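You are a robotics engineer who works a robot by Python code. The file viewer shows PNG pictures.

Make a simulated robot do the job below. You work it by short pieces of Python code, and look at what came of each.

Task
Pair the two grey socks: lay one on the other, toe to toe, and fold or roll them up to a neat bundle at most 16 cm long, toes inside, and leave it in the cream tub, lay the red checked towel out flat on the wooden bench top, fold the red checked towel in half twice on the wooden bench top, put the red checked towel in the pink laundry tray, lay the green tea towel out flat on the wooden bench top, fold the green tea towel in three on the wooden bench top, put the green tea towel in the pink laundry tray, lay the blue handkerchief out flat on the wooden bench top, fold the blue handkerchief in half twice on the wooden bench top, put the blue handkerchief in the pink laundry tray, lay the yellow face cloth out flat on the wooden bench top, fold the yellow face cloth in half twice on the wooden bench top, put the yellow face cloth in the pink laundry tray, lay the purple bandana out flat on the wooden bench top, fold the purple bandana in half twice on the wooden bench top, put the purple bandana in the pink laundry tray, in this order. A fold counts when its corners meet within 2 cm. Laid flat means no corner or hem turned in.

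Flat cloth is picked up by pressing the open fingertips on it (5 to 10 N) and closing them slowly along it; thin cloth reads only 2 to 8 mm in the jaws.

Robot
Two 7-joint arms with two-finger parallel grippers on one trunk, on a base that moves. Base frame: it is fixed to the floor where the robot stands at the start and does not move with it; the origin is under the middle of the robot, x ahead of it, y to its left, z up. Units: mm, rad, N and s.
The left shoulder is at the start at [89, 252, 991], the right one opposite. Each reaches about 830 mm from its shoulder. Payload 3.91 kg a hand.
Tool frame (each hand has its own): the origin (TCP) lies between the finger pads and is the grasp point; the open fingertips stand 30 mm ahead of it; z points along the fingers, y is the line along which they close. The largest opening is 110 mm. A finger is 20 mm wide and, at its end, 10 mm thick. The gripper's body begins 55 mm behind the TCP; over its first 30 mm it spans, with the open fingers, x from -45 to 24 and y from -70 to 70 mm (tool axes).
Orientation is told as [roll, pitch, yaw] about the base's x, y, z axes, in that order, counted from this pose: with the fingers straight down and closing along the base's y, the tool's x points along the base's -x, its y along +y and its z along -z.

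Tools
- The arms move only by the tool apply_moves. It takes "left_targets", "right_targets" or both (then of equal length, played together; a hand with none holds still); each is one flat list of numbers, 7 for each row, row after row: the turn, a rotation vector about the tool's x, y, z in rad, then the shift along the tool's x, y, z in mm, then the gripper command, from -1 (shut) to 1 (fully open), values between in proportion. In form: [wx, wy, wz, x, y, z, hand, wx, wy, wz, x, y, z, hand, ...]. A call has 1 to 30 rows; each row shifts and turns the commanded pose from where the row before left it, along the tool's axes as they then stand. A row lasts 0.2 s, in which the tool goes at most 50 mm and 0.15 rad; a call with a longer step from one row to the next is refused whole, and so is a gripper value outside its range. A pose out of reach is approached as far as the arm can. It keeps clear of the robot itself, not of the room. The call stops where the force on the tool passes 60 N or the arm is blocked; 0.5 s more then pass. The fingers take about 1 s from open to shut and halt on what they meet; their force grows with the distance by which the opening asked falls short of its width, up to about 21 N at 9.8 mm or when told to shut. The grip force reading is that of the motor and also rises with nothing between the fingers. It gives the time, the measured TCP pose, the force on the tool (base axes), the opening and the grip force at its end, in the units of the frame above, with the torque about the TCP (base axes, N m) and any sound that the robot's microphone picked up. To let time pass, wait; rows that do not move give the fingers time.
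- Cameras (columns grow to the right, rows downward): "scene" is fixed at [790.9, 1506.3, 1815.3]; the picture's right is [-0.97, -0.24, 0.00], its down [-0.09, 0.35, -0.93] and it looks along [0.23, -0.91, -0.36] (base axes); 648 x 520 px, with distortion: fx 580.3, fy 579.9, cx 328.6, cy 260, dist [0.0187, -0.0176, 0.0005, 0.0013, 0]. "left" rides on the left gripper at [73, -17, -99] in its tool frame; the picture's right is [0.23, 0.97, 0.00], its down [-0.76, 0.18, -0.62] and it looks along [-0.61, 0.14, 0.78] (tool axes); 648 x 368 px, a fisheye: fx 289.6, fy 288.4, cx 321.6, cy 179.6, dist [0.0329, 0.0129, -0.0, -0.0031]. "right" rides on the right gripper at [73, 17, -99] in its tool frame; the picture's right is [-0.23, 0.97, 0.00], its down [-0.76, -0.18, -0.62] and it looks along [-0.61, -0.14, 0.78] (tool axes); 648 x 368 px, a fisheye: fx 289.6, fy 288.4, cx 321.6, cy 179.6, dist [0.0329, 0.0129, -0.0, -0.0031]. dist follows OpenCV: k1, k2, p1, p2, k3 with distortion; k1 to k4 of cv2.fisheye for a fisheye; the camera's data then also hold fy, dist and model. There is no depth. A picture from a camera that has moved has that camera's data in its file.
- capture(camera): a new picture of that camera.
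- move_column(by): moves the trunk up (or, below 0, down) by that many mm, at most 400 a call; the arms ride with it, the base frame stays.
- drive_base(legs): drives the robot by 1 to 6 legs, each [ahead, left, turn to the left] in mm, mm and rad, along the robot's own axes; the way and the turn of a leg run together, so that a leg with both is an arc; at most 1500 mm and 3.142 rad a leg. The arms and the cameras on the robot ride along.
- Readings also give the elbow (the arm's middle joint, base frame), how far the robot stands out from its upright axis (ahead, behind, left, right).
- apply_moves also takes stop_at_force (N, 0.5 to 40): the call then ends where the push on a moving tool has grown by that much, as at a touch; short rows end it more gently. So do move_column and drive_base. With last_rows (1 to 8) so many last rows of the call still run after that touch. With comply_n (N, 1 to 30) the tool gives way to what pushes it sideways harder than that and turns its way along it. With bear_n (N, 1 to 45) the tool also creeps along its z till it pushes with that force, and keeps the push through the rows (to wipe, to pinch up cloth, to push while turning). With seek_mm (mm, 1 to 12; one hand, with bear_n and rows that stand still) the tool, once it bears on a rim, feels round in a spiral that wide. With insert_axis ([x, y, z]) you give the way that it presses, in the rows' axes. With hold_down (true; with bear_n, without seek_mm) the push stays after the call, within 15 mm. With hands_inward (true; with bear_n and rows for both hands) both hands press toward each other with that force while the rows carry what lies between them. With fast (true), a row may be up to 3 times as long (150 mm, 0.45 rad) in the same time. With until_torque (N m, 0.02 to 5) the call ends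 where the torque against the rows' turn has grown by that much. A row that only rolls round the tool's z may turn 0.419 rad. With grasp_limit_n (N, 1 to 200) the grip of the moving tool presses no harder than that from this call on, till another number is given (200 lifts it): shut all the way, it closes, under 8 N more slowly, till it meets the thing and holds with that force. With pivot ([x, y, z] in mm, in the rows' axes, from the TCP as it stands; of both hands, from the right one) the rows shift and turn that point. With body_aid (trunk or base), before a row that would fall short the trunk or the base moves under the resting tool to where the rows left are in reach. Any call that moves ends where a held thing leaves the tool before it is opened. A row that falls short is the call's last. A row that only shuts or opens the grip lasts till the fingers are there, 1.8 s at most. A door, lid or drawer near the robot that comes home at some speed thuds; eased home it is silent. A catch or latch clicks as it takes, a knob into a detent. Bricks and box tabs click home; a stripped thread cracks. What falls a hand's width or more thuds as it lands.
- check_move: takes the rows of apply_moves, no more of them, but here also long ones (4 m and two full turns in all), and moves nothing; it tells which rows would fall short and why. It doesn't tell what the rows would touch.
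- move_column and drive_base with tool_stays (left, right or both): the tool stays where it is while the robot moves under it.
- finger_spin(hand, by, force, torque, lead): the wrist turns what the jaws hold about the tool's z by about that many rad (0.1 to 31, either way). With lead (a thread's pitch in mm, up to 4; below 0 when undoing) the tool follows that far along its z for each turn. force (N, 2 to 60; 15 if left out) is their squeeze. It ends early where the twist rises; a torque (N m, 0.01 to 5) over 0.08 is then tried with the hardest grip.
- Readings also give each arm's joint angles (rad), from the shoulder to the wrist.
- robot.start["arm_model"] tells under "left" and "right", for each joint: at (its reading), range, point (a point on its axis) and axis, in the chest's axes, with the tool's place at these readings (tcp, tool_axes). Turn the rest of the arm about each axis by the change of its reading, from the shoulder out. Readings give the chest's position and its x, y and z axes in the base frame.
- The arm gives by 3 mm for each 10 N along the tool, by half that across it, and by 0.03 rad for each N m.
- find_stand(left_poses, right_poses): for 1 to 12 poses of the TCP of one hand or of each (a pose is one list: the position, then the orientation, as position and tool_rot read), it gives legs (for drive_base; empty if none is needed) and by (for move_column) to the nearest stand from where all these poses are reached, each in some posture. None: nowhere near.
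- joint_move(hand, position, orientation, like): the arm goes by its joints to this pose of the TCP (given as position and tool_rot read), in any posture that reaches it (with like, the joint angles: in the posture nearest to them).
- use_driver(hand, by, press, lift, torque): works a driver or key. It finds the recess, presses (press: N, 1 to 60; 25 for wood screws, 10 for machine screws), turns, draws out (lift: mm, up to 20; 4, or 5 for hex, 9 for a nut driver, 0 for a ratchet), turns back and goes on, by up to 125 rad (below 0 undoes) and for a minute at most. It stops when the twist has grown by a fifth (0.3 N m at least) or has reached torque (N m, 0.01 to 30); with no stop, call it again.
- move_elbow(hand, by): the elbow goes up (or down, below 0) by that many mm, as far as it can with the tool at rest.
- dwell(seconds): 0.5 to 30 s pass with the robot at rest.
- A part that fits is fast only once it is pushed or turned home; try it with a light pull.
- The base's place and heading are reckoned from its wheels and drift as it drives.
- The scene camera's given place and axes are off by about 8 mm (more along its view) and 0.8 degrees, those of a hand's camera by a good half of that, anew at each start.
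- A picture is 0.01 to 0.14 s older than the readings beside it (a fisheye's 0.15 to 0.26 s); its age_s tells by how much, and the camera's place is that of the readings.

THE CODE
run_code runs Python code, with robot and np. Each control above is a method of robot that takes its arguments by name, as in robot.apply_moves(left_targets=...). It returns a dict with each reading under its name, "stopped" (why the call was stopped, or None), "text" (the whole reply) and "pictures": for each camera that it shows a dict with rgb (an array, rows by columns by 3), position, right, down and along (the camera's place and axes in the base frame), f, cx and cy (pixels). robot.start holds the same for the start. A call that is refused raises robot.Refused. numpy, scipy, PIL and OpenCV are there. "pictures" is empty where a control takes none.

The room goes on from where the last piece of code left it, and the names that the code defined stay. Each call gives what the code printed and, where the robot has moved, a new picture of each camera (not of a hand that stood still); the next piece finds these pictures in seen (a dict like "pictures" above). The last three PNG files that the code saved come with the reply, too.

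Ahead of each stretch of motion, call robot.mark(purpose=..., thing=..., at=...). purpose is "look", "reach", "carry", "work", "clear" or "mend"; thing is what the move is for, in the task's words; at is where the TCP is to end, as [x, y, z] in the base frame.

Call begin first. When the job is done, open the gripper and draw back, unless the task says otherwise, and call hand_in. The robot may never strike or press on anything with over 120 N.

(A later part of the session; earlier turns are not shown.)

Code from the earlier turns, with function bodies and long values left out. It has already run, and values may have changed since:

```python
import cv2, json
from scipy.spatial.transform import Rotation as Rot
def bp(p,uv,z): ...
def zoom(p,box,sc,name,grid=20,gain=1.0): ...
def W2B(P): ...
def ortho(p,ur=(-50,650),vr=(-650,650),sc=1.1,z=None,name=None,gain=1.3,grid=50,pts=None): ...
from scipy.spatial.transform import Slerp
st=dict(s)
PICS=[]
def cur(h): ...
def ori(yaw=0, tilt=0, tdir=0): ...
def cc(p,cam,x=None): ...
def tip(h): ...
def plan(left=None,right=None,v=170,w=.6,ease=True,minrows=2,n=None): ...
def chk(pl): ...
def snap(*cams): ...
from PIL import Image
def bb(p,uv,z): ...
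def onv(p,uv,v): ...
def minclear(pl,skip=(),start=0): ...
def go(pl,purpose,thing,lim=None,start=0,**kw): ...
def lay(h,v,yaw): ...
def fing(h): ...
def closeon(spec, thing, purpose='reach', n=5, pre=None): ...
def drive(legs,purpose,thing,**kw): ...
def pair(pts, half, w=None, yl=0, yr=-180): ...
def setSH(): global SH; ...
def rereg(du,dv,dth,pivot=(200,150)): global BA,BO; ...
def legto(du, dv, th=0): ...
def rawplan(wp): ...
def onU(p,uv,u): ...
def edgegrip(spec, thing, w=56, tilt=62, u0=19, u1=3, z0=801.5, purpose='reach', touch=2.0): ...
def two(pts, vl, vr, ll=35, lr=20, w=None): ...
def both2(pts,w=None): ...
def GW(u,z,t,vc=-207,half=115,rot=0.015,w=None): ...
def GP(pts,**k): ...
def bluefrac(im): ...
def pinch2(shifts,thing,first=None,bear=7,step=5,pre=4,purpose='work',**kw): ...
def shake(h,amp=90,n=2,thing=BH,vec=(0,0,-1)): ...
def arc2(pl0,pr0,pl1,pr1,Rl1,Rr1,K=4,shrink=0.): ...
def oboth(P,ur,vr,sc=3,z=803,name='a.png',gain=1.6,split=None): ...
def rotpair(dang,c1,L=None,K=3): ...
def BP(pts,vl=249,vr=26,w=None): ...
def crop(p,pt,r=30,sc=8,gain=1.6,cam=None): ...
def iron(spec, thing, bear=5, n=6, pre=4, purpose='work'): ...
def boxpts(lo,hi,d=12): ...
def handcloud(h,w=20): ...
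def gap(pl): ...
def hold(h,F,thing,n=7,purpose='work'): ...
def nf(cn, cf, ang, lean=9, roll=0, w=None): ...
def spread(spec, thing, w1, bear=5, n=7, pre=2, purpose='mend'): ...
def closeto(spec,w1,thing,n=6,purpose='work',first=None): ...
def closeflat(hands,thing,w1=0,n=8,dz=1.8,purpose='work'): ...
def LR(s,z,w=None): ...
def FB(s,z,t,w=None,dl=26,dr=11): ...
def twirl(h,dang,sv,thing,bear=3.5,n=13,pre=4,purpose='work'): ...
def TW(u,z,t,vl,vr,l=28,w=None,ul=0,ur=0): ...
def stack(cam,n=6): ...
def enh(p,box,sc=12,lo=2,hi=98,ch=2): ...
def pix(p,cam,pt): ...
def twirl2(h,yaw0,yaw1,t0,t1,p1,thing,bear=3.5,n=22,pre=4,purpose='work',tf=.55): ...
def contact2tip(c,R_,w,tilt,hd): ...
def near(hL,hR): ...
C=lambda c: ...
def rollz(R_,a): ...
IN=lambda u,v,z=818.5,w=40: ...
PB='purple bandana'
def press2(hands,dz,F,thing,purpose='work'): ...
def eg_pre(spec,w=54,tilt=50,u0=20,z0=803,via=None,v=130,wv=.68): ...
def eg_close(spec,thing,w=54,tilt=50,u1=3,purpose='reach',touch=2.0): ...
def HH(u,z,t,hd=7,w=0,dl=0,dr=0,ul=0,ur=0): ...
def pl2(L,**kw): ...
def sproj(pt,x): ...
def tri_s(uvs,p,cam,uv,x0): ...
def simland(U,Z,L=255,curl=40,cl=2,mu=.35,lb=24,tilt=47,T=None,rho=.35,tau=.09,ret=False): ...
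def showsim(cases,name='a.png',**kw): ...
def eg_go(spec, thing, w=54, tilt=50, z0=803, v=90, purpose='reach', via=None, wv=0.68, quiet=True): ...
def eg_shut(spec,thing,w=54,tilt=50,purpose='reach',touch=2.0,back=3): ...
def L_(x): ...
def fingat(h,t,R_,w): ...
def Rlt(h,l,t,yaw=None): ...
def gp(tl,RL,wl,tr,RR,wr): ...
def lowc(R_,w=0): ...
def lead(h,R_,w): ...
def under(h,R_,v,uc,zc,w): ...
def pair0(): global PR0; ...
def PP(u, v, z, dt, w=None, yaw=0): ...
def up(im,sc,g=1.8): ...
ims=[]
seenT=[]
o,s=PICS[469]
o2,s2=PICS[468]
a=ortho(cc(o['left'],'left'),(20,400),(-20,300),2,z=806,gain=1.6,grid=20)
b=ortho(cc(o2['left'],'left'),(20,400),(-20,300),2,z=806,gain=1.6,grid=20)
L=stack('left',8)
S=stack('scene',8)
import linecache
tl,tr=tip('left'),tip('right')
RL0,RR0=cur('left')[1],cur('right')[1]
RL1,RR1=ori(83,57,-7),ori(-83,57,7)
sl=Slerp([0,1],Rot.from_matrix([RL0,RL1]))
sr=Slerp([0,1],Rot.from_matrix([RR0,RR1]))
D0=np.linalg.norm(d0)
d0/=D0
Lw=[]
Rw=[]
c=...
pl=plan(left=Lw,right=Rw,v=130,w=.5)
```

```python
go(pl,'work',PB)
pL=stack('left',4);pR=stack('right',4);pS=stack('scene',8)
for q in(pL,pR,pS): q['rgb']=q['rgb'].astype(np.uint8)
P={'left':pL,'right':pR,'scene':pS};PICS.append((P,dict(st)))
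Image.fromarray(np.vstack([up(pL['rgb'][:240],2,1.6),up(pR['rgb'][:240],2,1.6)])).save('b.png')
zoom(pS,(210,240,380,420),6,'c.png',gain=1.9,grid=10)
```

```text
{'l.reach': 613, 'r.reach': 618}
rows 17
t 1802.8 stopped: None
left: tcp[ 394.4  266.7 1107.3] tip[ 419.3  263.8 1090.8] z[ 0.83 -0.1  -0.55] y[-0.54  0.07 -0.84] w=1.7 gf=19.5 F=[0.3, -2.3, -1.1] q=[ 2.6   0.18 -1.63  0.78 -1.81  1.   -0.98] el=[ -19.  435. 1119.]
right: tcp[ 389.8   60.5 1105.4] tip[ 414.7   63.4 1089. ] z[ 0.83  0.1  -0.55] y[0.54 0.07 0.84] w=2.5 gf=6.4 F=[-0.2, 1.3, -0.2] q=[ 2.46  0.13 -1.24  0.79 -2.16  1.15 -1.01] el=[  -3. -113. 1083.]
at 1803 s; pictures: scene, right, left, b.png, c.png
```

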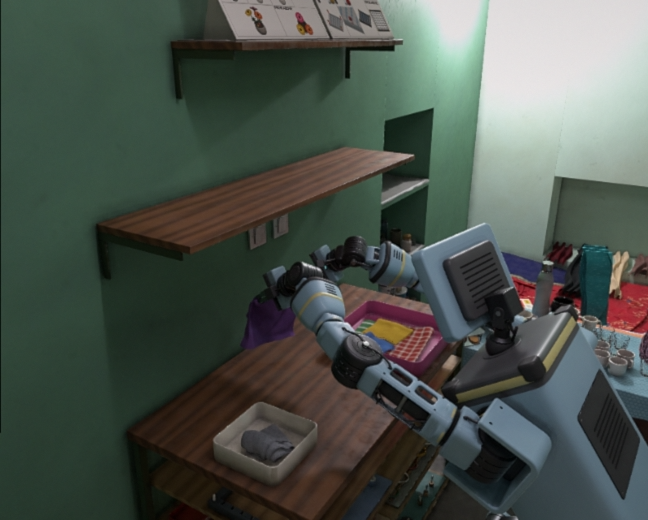

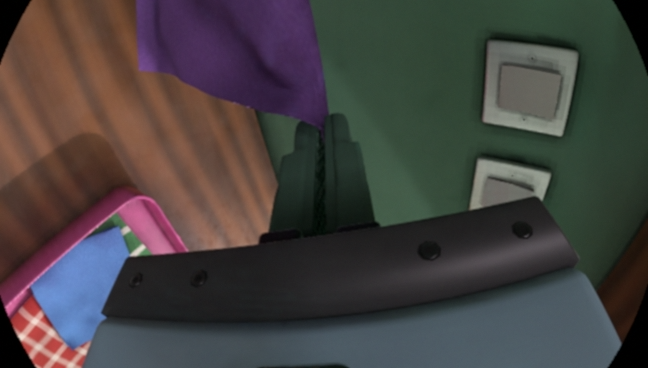

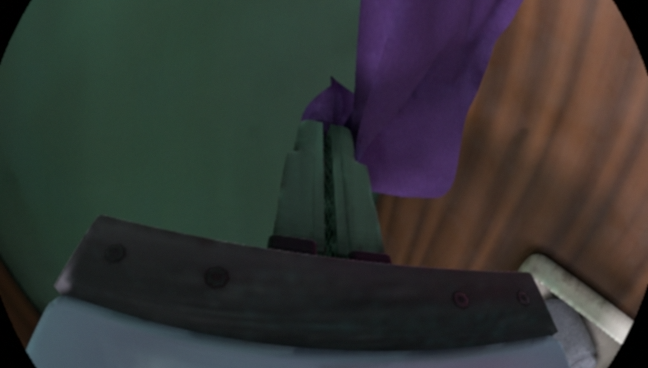

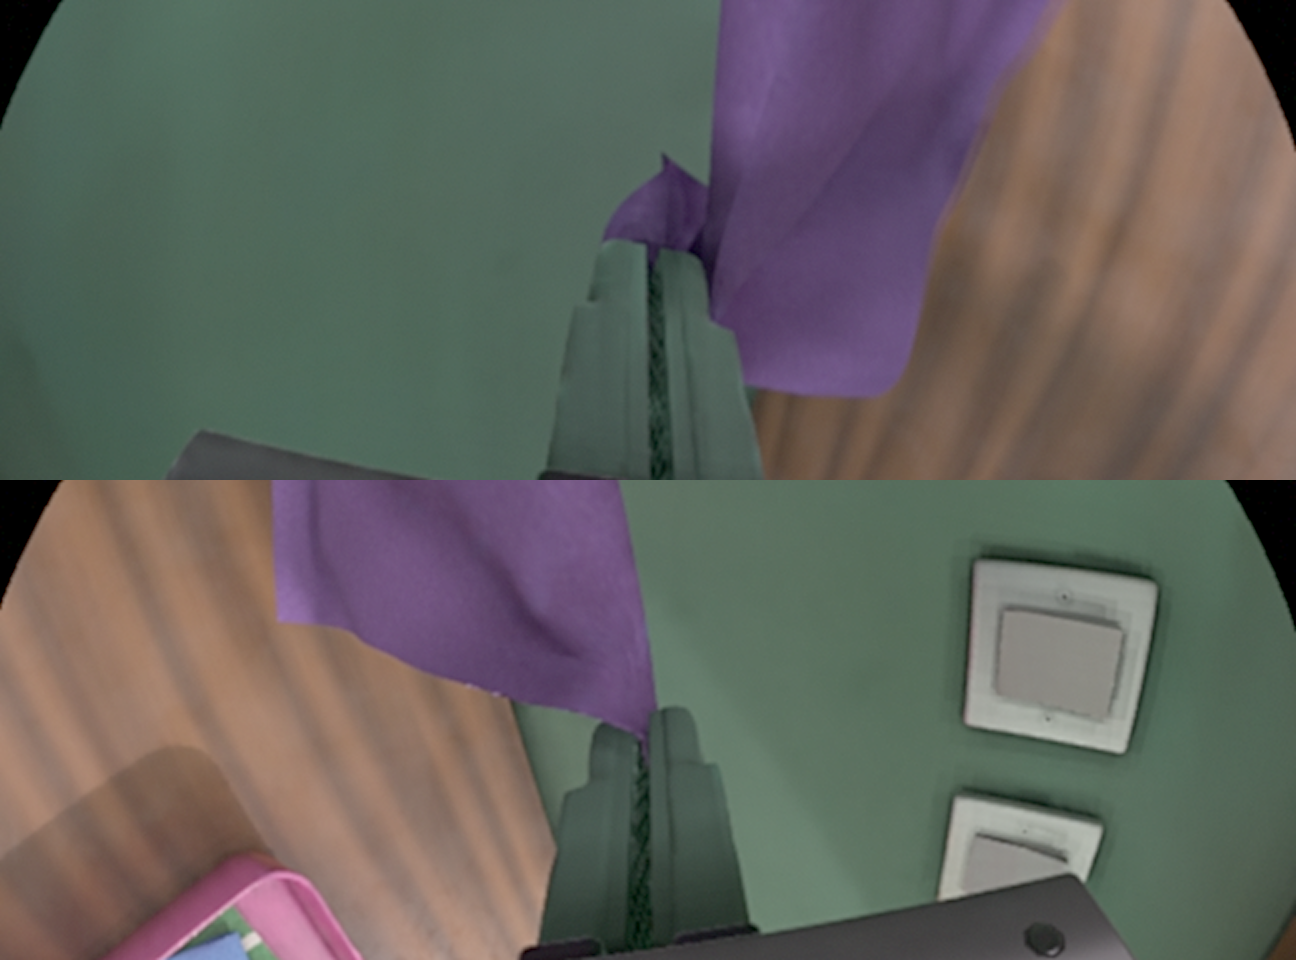

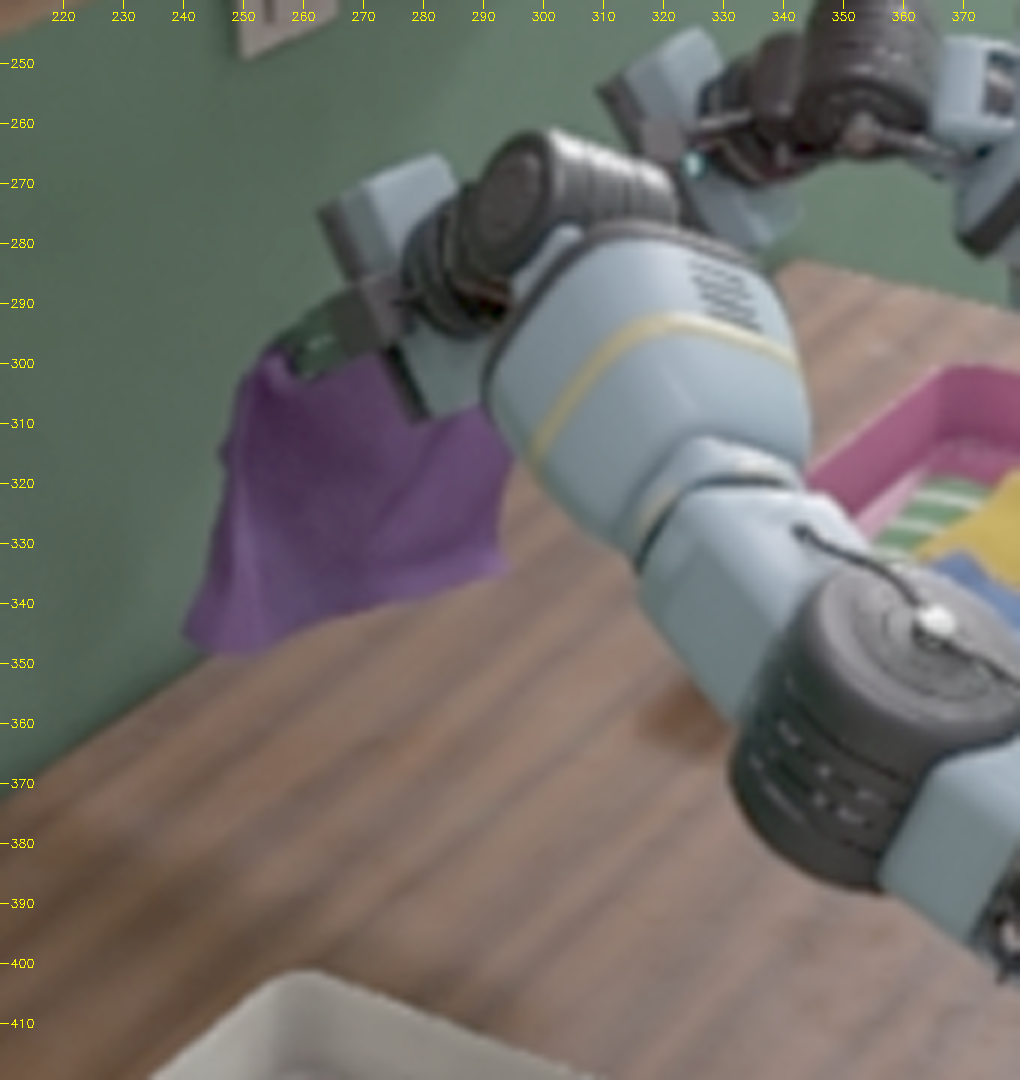

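```python
def onu(p,uv,u):
    a=W2B(np.array(p['position']));b=W2B(bp(p,uv,a[2]-100)[0]);d=b-a
    return np.round(a+d*(u-a[0])/d[0])
print(pix(pS,'scene',tip('left')),pix(pS,'scene',tip('right')))
cR=cc(pR,'right');cL=cc(pL,'left')
print('Rcorner',[onu(cR,(139,71),u) for u in(400,415,430)],[onv(cR,(139,71),v) for v in(50,60,80)])
print('Lcorner',[onu(cL,(447,195),u) for u in(400,415,430)],[onv(cL,(447,195),v) for v in(270,290,310)])
pL=stack('left',6);pR=stack('right',6);pS=stack('scene',12)
for q in(pL,pR,pS): q['rgb']=q['rgb'].astype(np.uint8)
off=np.array([256,298])-pix(pS,'scene',tip('left'));print(off)
cS=cc(pS,'scene')
for uv in[(240,346),(250,349),(295,335),(247,316)]: print(uv,[onu(cS,np.array(uv)-off,u) for u in(400,420,440)])
Image.fromarray(up(pS['rgb'][280:360,225:310],12,2.2)).save('c.png')
Image.fromarray(up(pL['rgb'][0:230,280:560],4,2)).save('a.png')
Image.fromarray(up(pR['rgb'][0:170,110:370],4,2)).save('b.png')
```

```text
[243.68267238 314.99414297] [282.69795437 289.08411474]
Rcorner [array([400., 113., 925.]), array([415., 111., 885.]), array([430., 110., 844.])] [array([ 973.,   50., -615.]), array([ 882.,   60., -371.]), array([700.,  80., 118.])]
Lcorner [array([400., 320., 967.]), array([415., 341., 930.]), array([430., 363., 892.])] [array([ 365.,  270., 1054.]), array([ 379.,  290., 1019.]), array([393., 310., 984.])]
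[ 12.31732762 -16.99414297]
(240, 346) [array([ 400.,  373., 1004.]), array([420., 347., 984.]), array([440., 322., 965.])]
(250, 349) [array([400., 331., 972.]), array([420., 304., 951.]), array([440., 277., 931.])]
(295, 335) [array([400.,  98., 893.]), array([420.,  66., 871.]), array([440.,  33., 848.])]
(247, 316) [array([ 400.,  335., 1074.]), array([ 420.,  308., 1057.]), array([ 440.,  282., 1039.])]
at 1803 s; pictures: c.png, a.png, b.png
```

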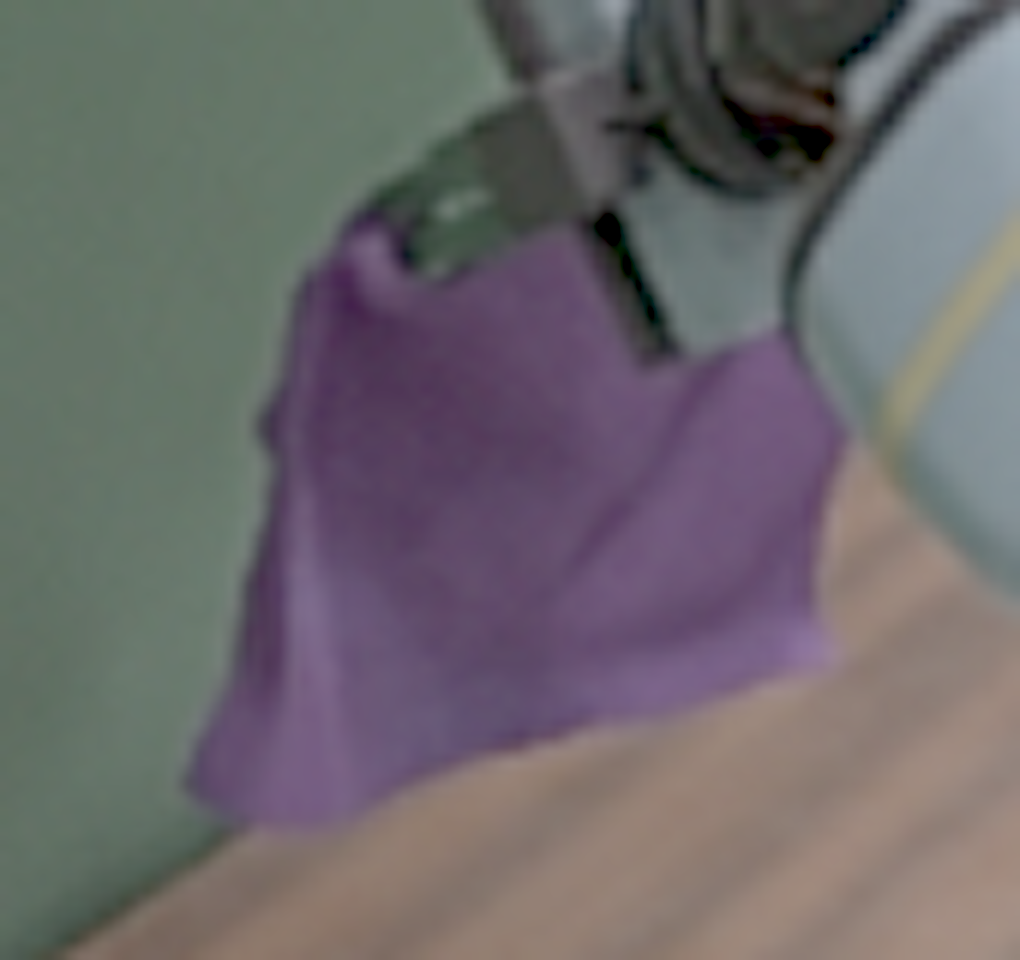

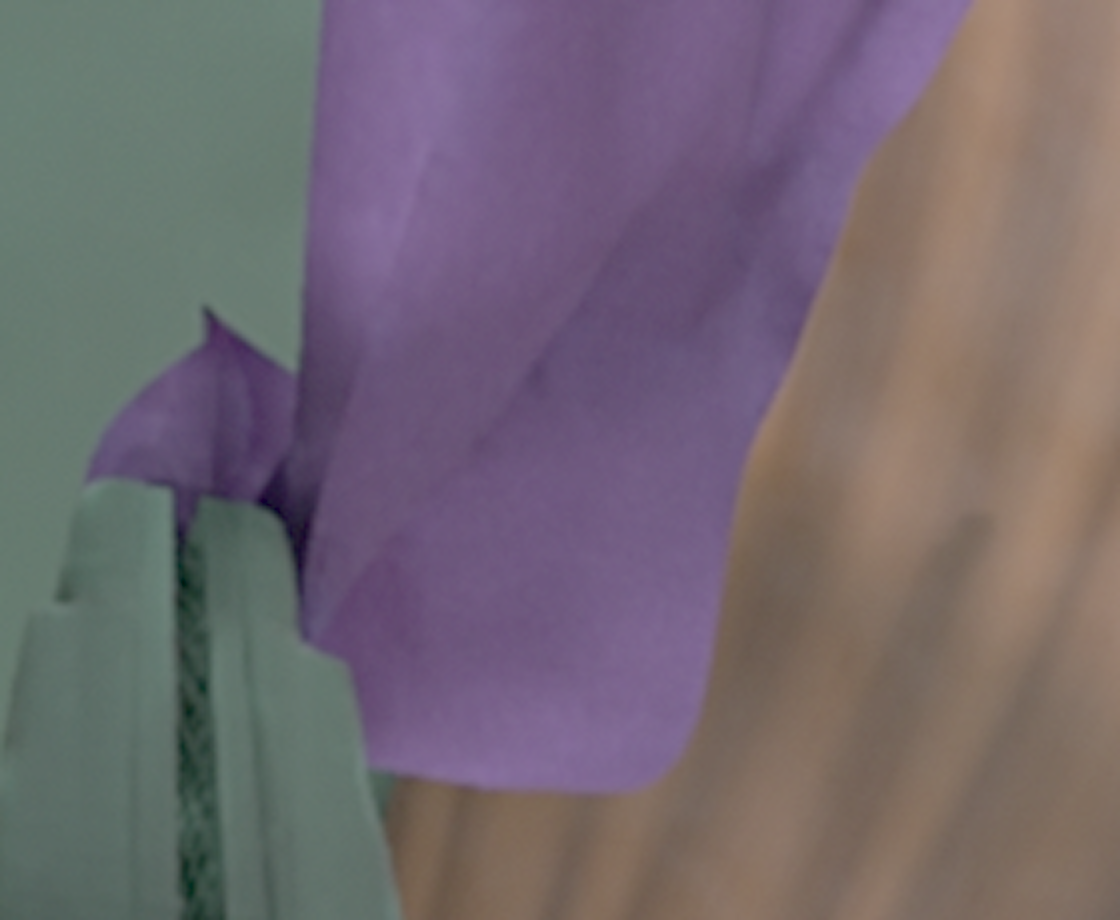

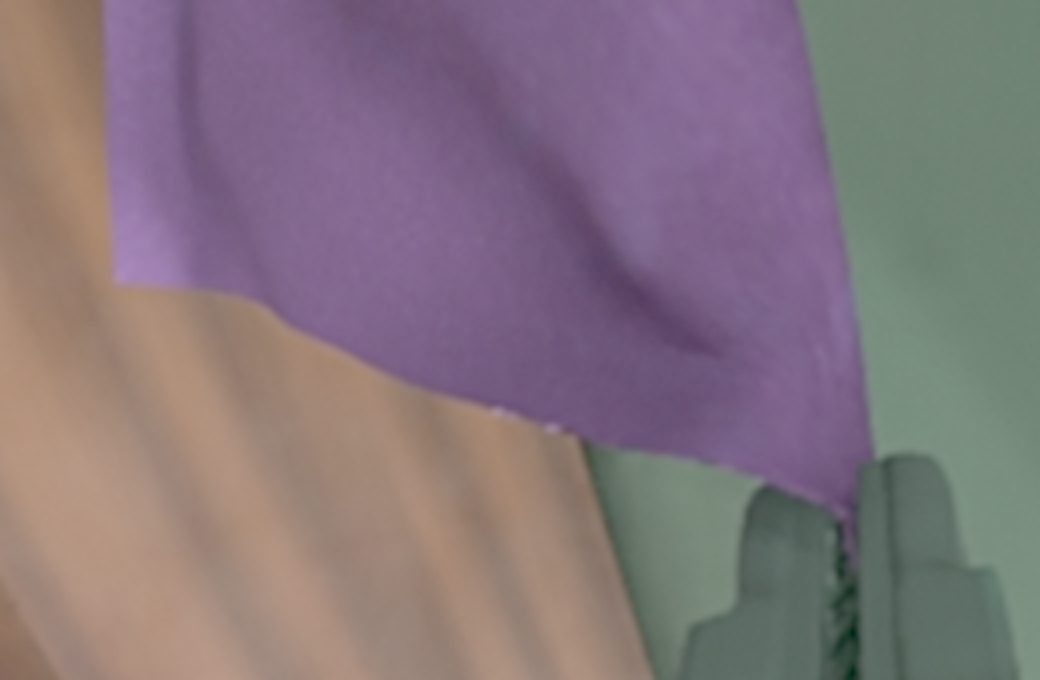

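```python
def two_(c,roll,D,t,hd=7,l=4):
    d=np.array([0,np.cos(np.radians(roll)),-np.sin(np.radians(roll))])
    return (np.array(c)+d*D/2,Rlt('left',l,t),0),(np.array(c)-d*D/2,Rlt('right',l,t),0)
for tt in(-10,-5,0):
    pl=pl2([two_((250,168,1050),8,198,28,l=7),two_((75,172,1000),15,198,tt,l=8)],v=150,w=.5)
    print(tt,gap(pl),minclear(pl),chk(pl))
```

```text
-10 [25, 26, 28, 30, 32, 34, 37, 37, 38, 39, 39, 40, 40, 41, 41] {('left', 'reach'): 611, ('right', 'reach'): 613} every row is in reach
-5 [25, 26, 28, 31, 32, 35, 37, 38, 39, 39, 40, 40, 41, 41] {('left', 'reach'): 611, ('right', 'reach'): 613} every row is in reach
0 [25, 26, 28, 31, 32, 35, 37, 38, 39, 39, 40, 41, 41, 41] {('left', 'reach'): 611, ('right', 'reach'): 613} every row is in reach
at 1803 s; pictures: scene
```

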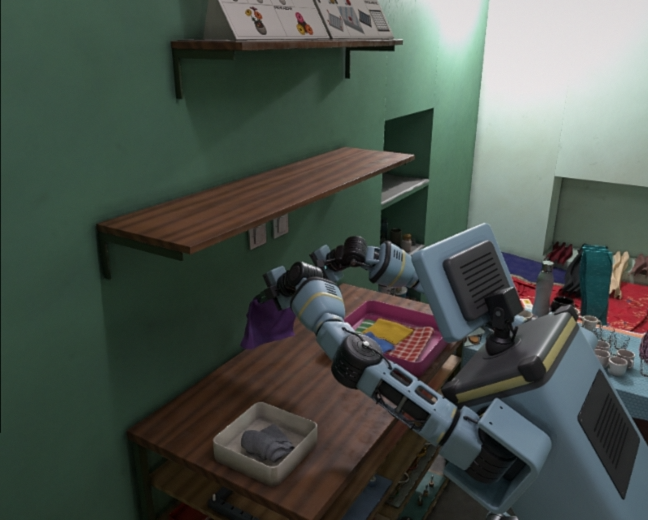

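```python
pl=pl2([two_((250,168,1050),8,197,28,l=7),two_((75,172,1002),15,196,-10,l=8)],v=150,w=.5)
go(pl,'work',PB)
def look3(n=5):
    global pL,pR,pS,P
    pL=stack('left',n);pR=stack('right',n);pS=stack('scene',n+3)
    for q in(pL,pR,pS): q['rgb']=q['rgb'].astype(np.uint8)
    P={'left':pL,'right':pR,'scene':pS};PICS.append((P,dict(st)))
look3()
Image.fromarray(np.vstack([up(pL['rgb'][:240,130:530],3,1.6),up(pR['rgb'][:240,130:530],3,1.6)])).save('b.png')
zoom(pS,(280,270,450,440),6,'c.png',gain=1.9,grid=10)
```

```text
{'l.reach': 611, 'r.reach': 613}
rows 15
t 1806.7 stopped: None
left: tcp[  77.5  268.7 1007.4] tip[ 72.2 264.5 978.2] z[-0.17 -0.14 -0.97] y[-0.98  0.    0.18] w=1.7 gf=18.9 F=[0.3, 0.5, 0.1] q=[ 2.61  0.53 -1.53  1.58 -0.99  1.75 -0.41] el=[ -45.  547. 1111.]
right: tcp[  79.4   71.4 1056.9] tip[  74.1   75.5 1027.7] z[-0.17  0.14 -0.97] y[ 0.98 -0.   -0.18] w=1.6 gf=4.0 F=[-0.6, 0.1, -1.1] q=[ 2.59  0.39 -1.36  1.42 -1.02  1.9  -0.34] el=[ -32. -201. 1116.]
at 1808 s; pictures: scene, right, left, b.png, c.png
```

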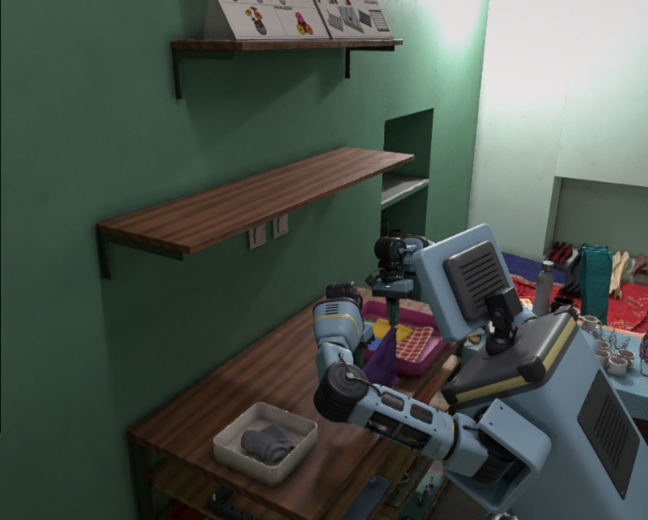

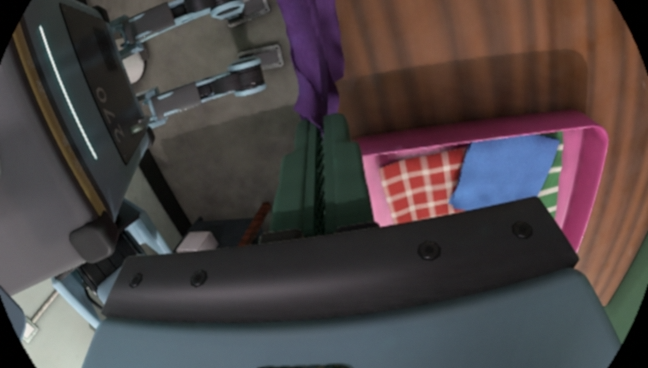

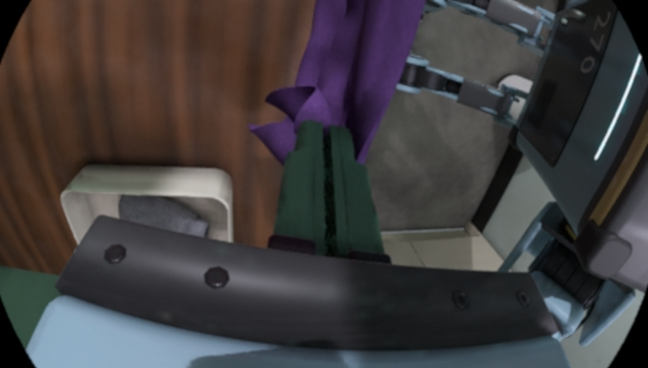

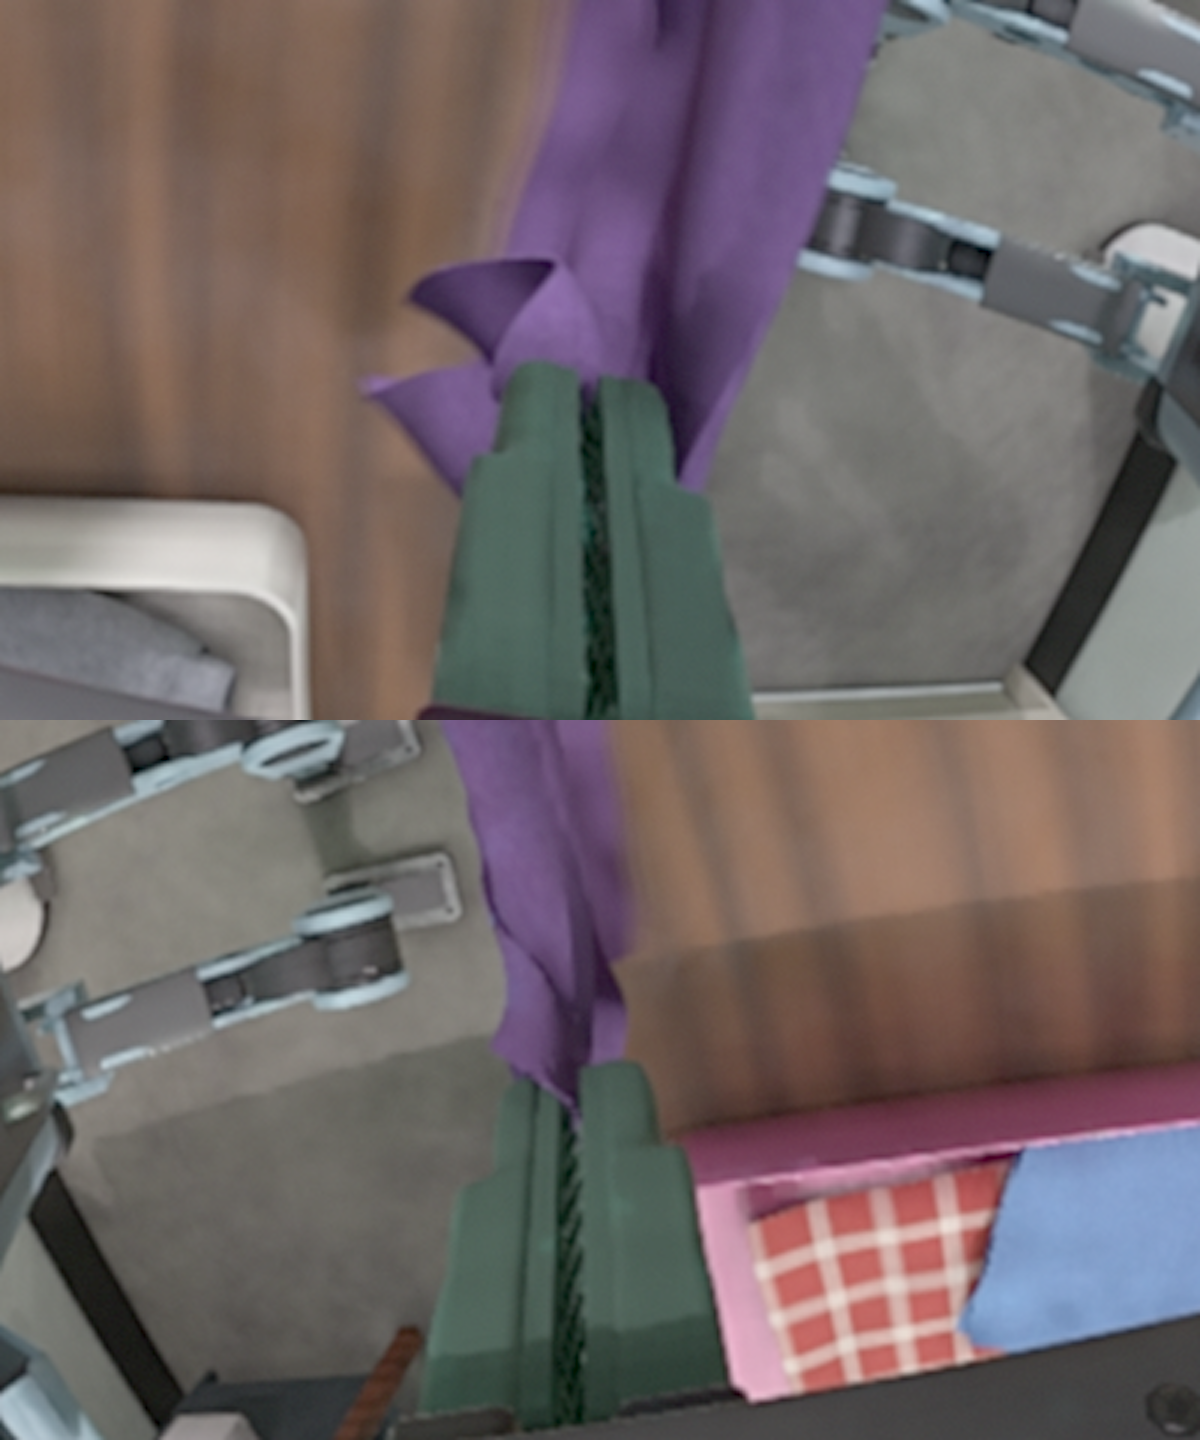

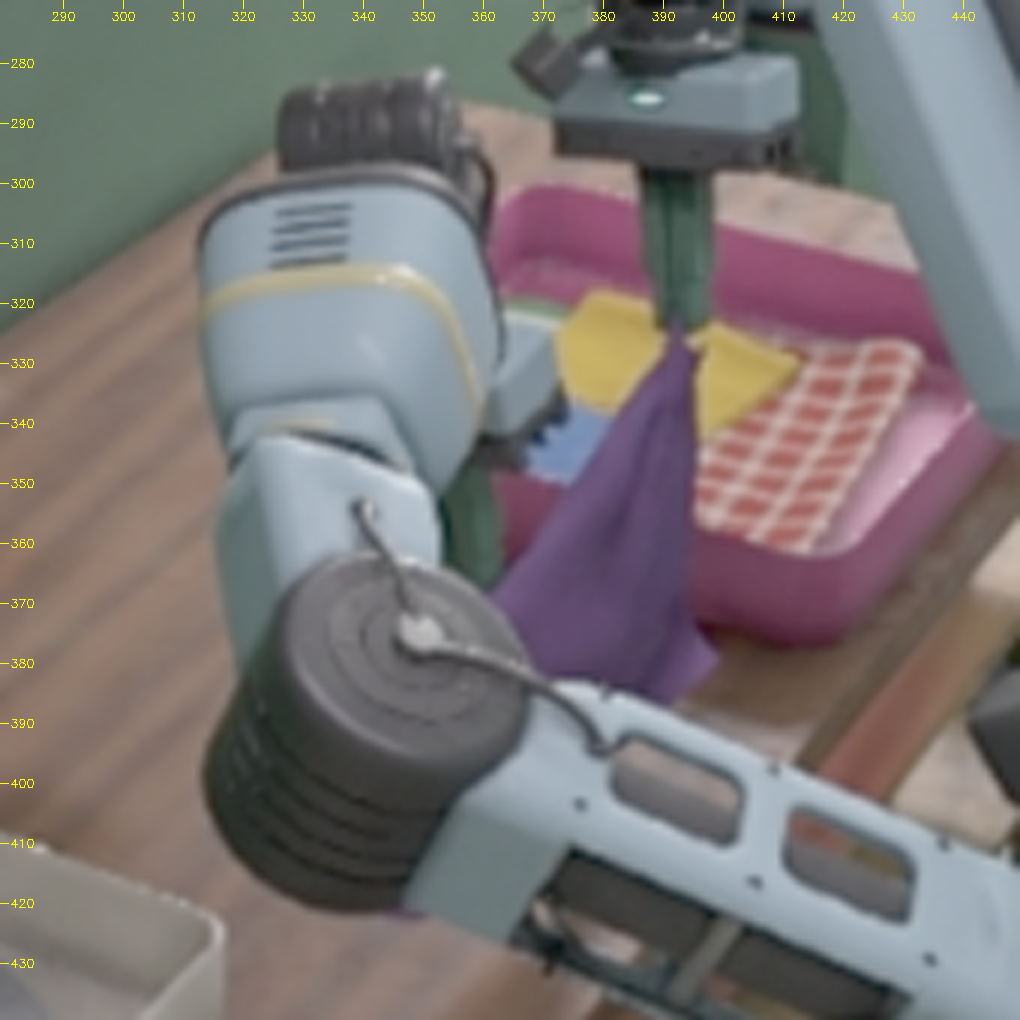

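```python
cR=cc(pR,'right');cL=cc(pL,'left');cS=cc(pS,'scene')
print(W2B(cR['position']).round(),W2B(cL['position']).round())
for nm,c,uv in[('Rflap',cR,(341.6,78.5)),('Rbulge',cR,(339,98)),('Rnear',cR,(295,110)),('Rtop',cR,(333,0)),('L1',cL,(266,99)),('L2',cL,(250,128)),('Lnear',cL,(424,0)),('Lfar',cL,(318,0)),('Lb',cL,(365,160))]:
    print(nm,[L_(bb(c,uv,z)) for z in(960,920,880,840,810)])
off=np.array([392,324])-pix(pS,'scene',tip('right'));print(off)
for uv in[(399,379),(347,421)]: print(uv,[onu(cS,np.array(uv)-off,u) for u in(40,60,80,100,120)])
Image.fromarray(up(pR['rgb'][0:140,265:375],8,1.8)).save('a.png')
Image.fromarray(up(pL['rgb'][0:175,235:435],6,1.8)).save('b.png')
```

```text
[ 114.  129. 1162.] [ 116.  210. 1103.]
Rflap [[77, 89, 960], [70, 81, 920], [63, 73, 880], [55, 65, 840], [50, 59, 810]]
Rbulge [[72, 75, 960], [64, 64, 920], [56, 53, 880], [47, 42, 840], [41, 34, 810]]
Rnear [[37, 71, 960], [22, 60, 920], [6, 48, 880], [-9, 37, 840], [-20, 28, 810]]
Rtop [[83, 143, 960], [77, 146, 920], [71, 149, 880], [65, 152, 840], [60, 154, 810]]
L1 [[105, 251, 960], [102, 263, 920], [99, 274, 880], [96, 286, 840], [94, 294, 810]]
L2 [[111, 268, 960], [110, 284, 920], [109, 300, 880], [107, 316, 840], [106, 329, 810]]
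Lnear [[35, 182, 960], [13, 175, 920], [-10, 167, 880], [-32, 159, 840], [-49, 153, 810]]
Lfar [[89, 198, 960], [82, 195, 920], [74, 192, 880], [67, 188, 840], [61, 186, 810]]
Lb [[42, 280, 960], [21, 299, 920], [0, 319, 880], [-20, 338, 840], [-36, 353, 810]]
[ 6.34661415 -9.37588827]
(399, 379) [array([ 40.,  92., 867.]), array([ 60.,  34., 826.]), array([ 80., -24., 785.]), array([100., -81., 745.]), array([ 120., -139.,  704.])]
(347, 421) [array([ 40., 438., 961.]), array([ 60., 395., 924.]), array([ 80., 353., 888.]), array([100., 310., 851.]), array([120., 267., 815.])]
at 1808 s; pictures: a.png, b.png
```

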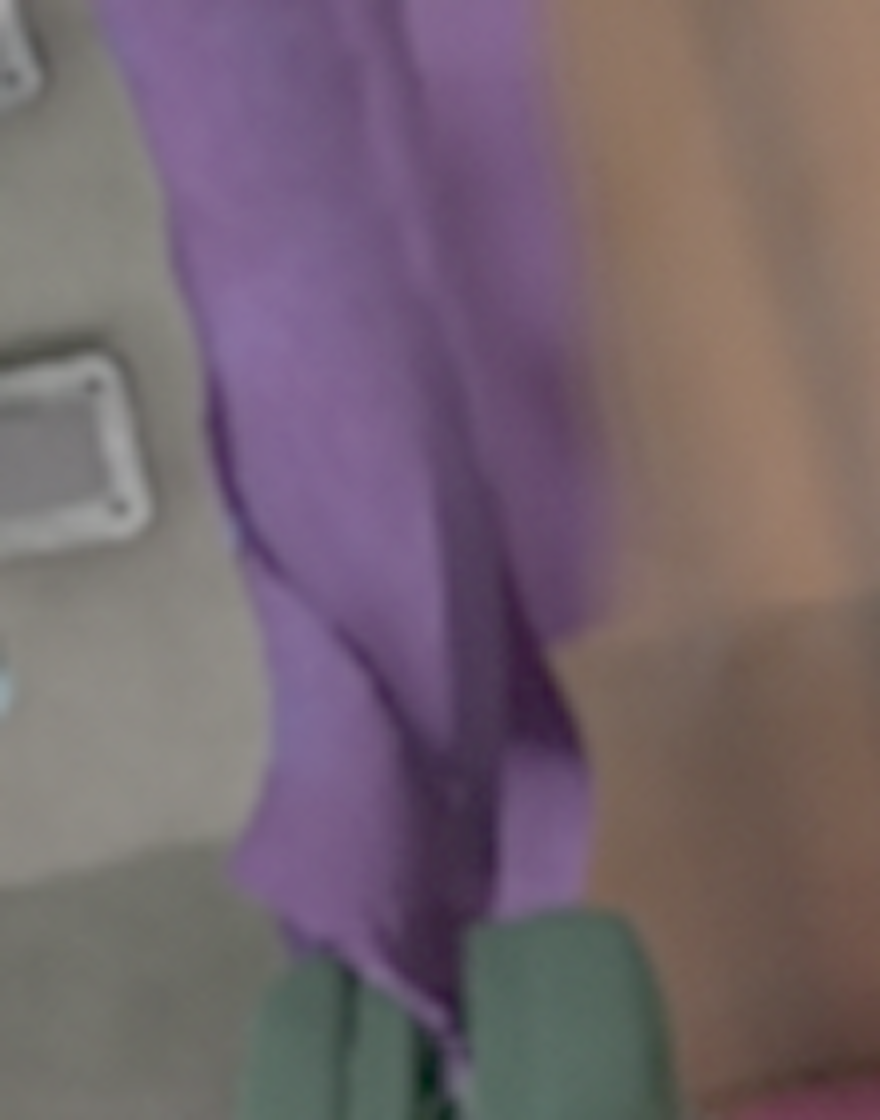

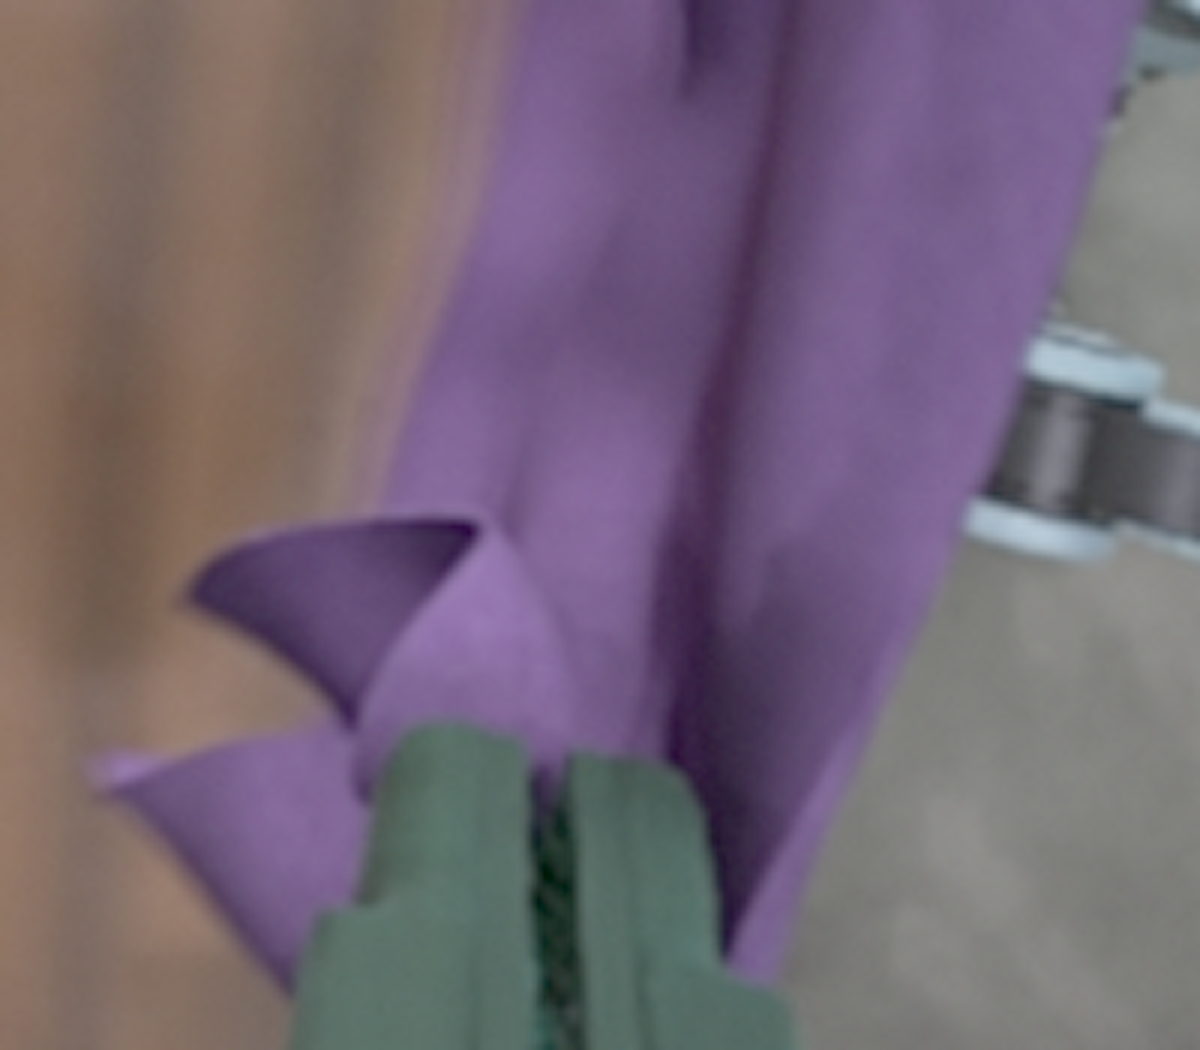

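```python
look3(10)
def ce(im,sc):
    a=up(im,sc,1.5);l=cv2.cvtColor(a,cv2.COLOR_RGB2LAB);l[...,0]=cv2.createCLAHE(3,(3,3)).apply(l[...,0]);return cv2.cvtColor(l,cv2.COLOR_LAB2RGB)
Image.fromarray(ce(pR['rgb'][0:140,265:375],8)).save('a.png')
Image.fromarray(ce(pL['rgb'][0:175,235:435],6)).save('b.png')
print(pix(pR,'right',(tip('left')+tip('right'))/2),pix(pL,'left',(tip('left')+tip('right'))/2),pix(pR,'right',tip('right')),pix(pL,'left',tip('left')))
Image.fromarray(ce(pS['rgb'][315:395,350:410],12)).save('c.png')
```

```text
[289.13087927 -44.76537594] [405.02199595 -64.97429534] [323.14661634 133.69803707] [330.04551969 144.35468478]
at 1808 s; pictures: a.png, b.png, c.png
```

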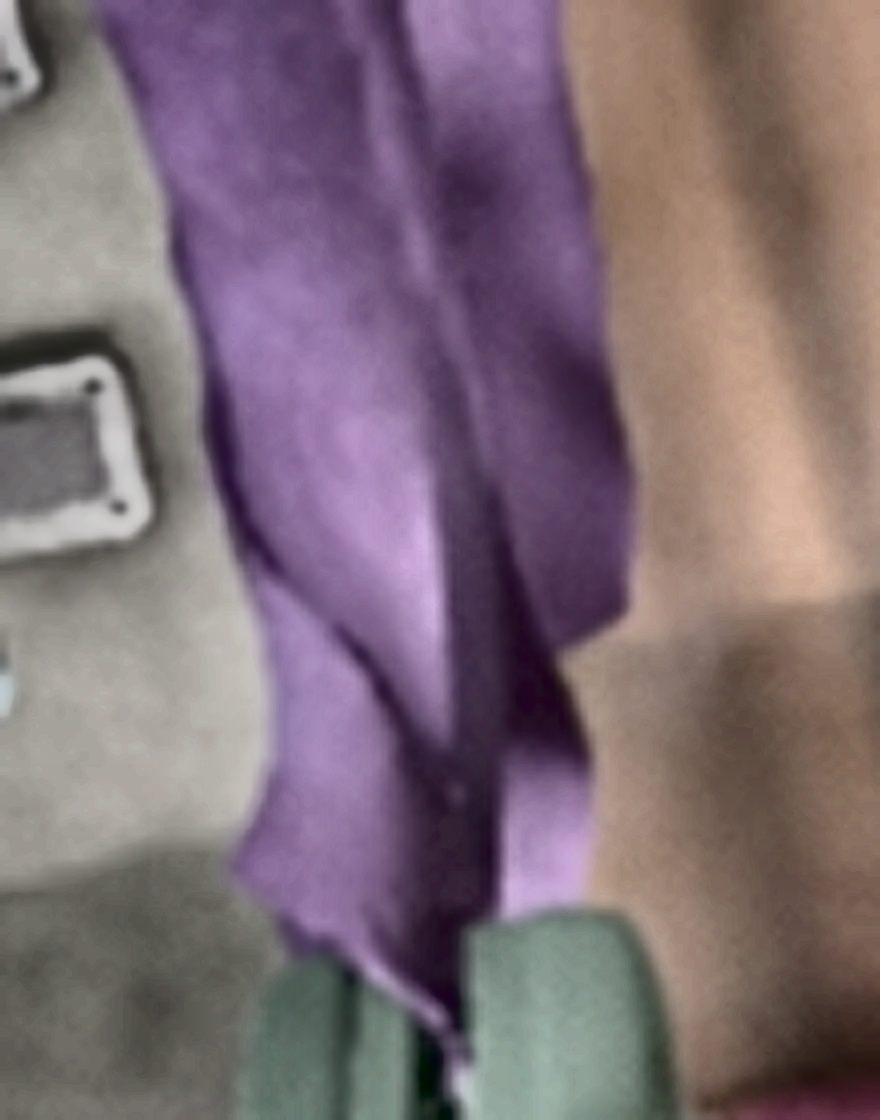

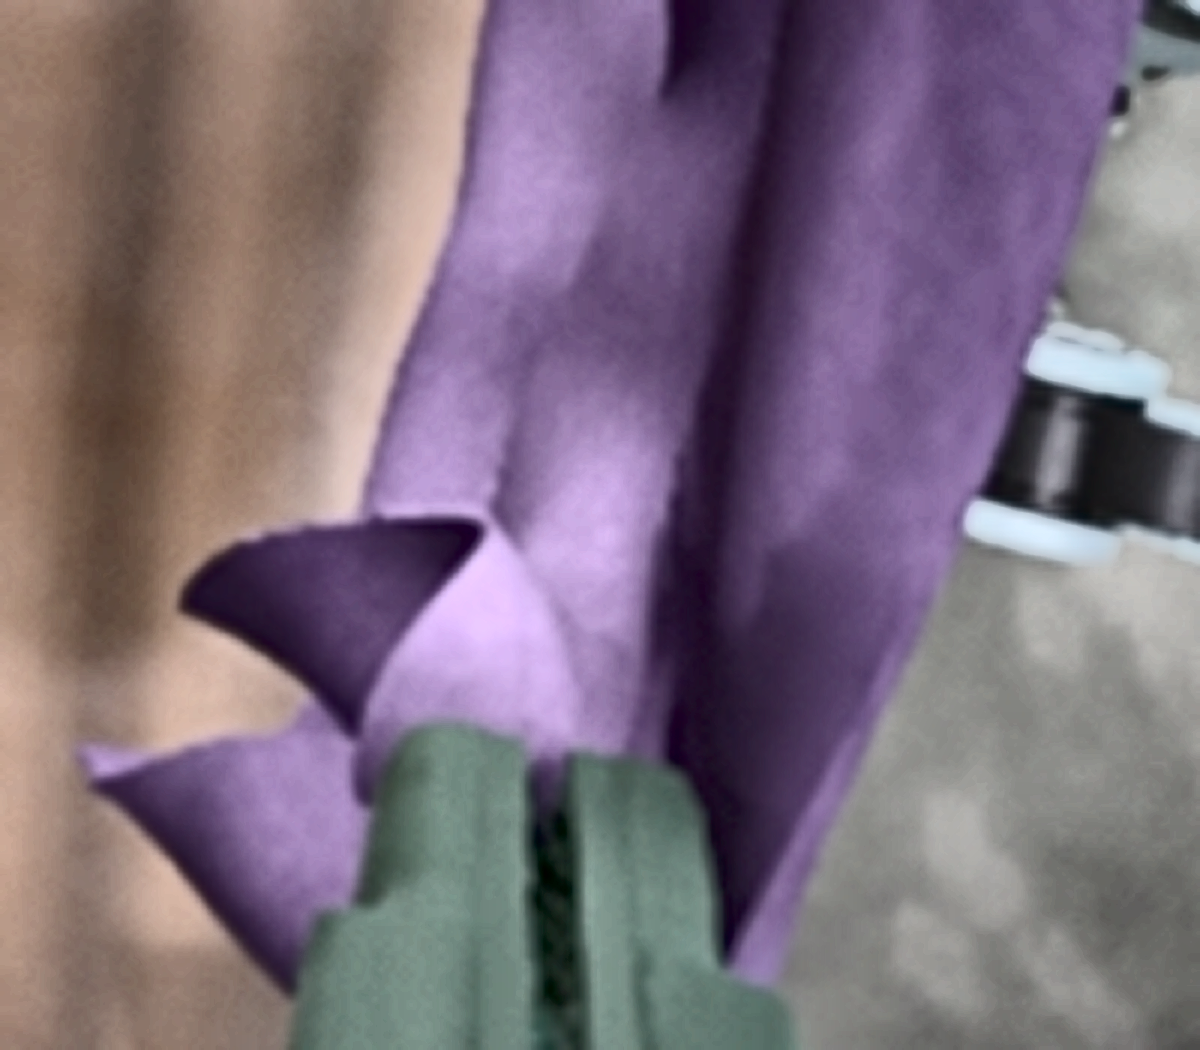

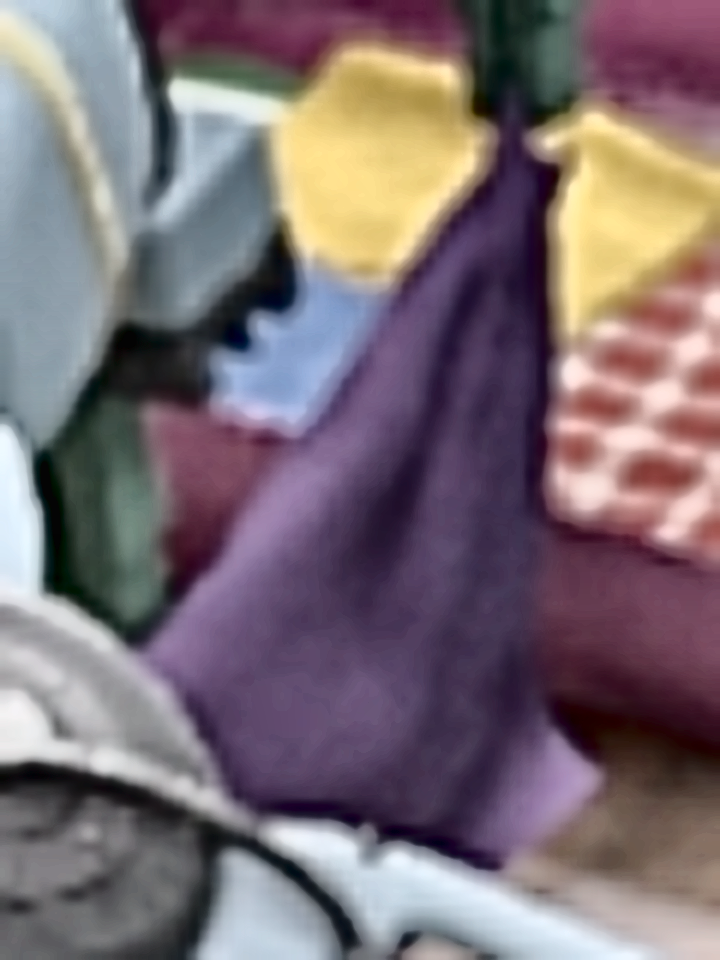

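```python
drive([legto(-222,0)],'work',PB)
def LR(l,r,t,ll=8,w=0): return (np.array(l,float),Rlt('left',ll,t),w),(np.array(r,float),Rlt('right',ll,t),w)
W_=[LR((-36,264,945),(-36,76,995),-10),LR((-34,264,897),(-34,77,953),-10),LR((10,250,894),(12,63,951),-9),LR((68,240,872),(98,53,920),-6),LR((105,236,840),(156,50,862),-3),LR((124,235,822),(182,48,824),0)]
pl=pl2(W_,v=120,w=.5)
print(np.linalg.norm(pl['path']['left'][0]-pl['path']['right'][0],axis=1).round(),gap(pl),minclear(pl),chk(pl))
P=snap('left','right')
oboth(P,(-80,120),(-20,340),sc=3,z=801,name='a.png')
```

```text
base offset [-214.1    1. ] heading 0.005 dz -3
t 1809.8 stopped: None
left: tcp[  -7.1  269.  1008.7] tip[-12.2 264.8 979.4] z[-0.17 -0.14 -0.98] y[-0.99 -0.    0.17] w=1.7 gf=18.9 F=[-0.4, -0.5, 0.5] q=[ 2.61  0.52 -1.53  1.58 -0.99  1.75 -0.41] el=[-129.  545. 1109.]
right: tcp[  -5.2   71.8 1058.3] tip[ -10.3   76.  1029. ] z[-0.17  0.14 -0.98] y[ 0.98 -0.   -0.17] w=1.6 gf=4.2 F=[-0.3, 0.3, 0.4] q=[ 2.59  0.39 -1.36  1.42 -1.02  1.9  -0.34] el=[-115. -200. 1113.]
[195. 195. 195. 195. 195. 195. 196. 196. 196. 195. 195. 195. 194. 194. 195. 195. 196.] [39, 38, 37, 37, 37, 37, 38, 37, 37, 37, 36, 35, 34, 32, 31, 30, 30] {('left', 'reach'): 548, ('left', 'ftip'): 19.6, ('right', 'reach'): 598, ('right', 'ftip'): 21.6, ('right', 'trayL'): 47} every row is in reach
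at 1811 s; pictures: scene, right, left, a.png
```

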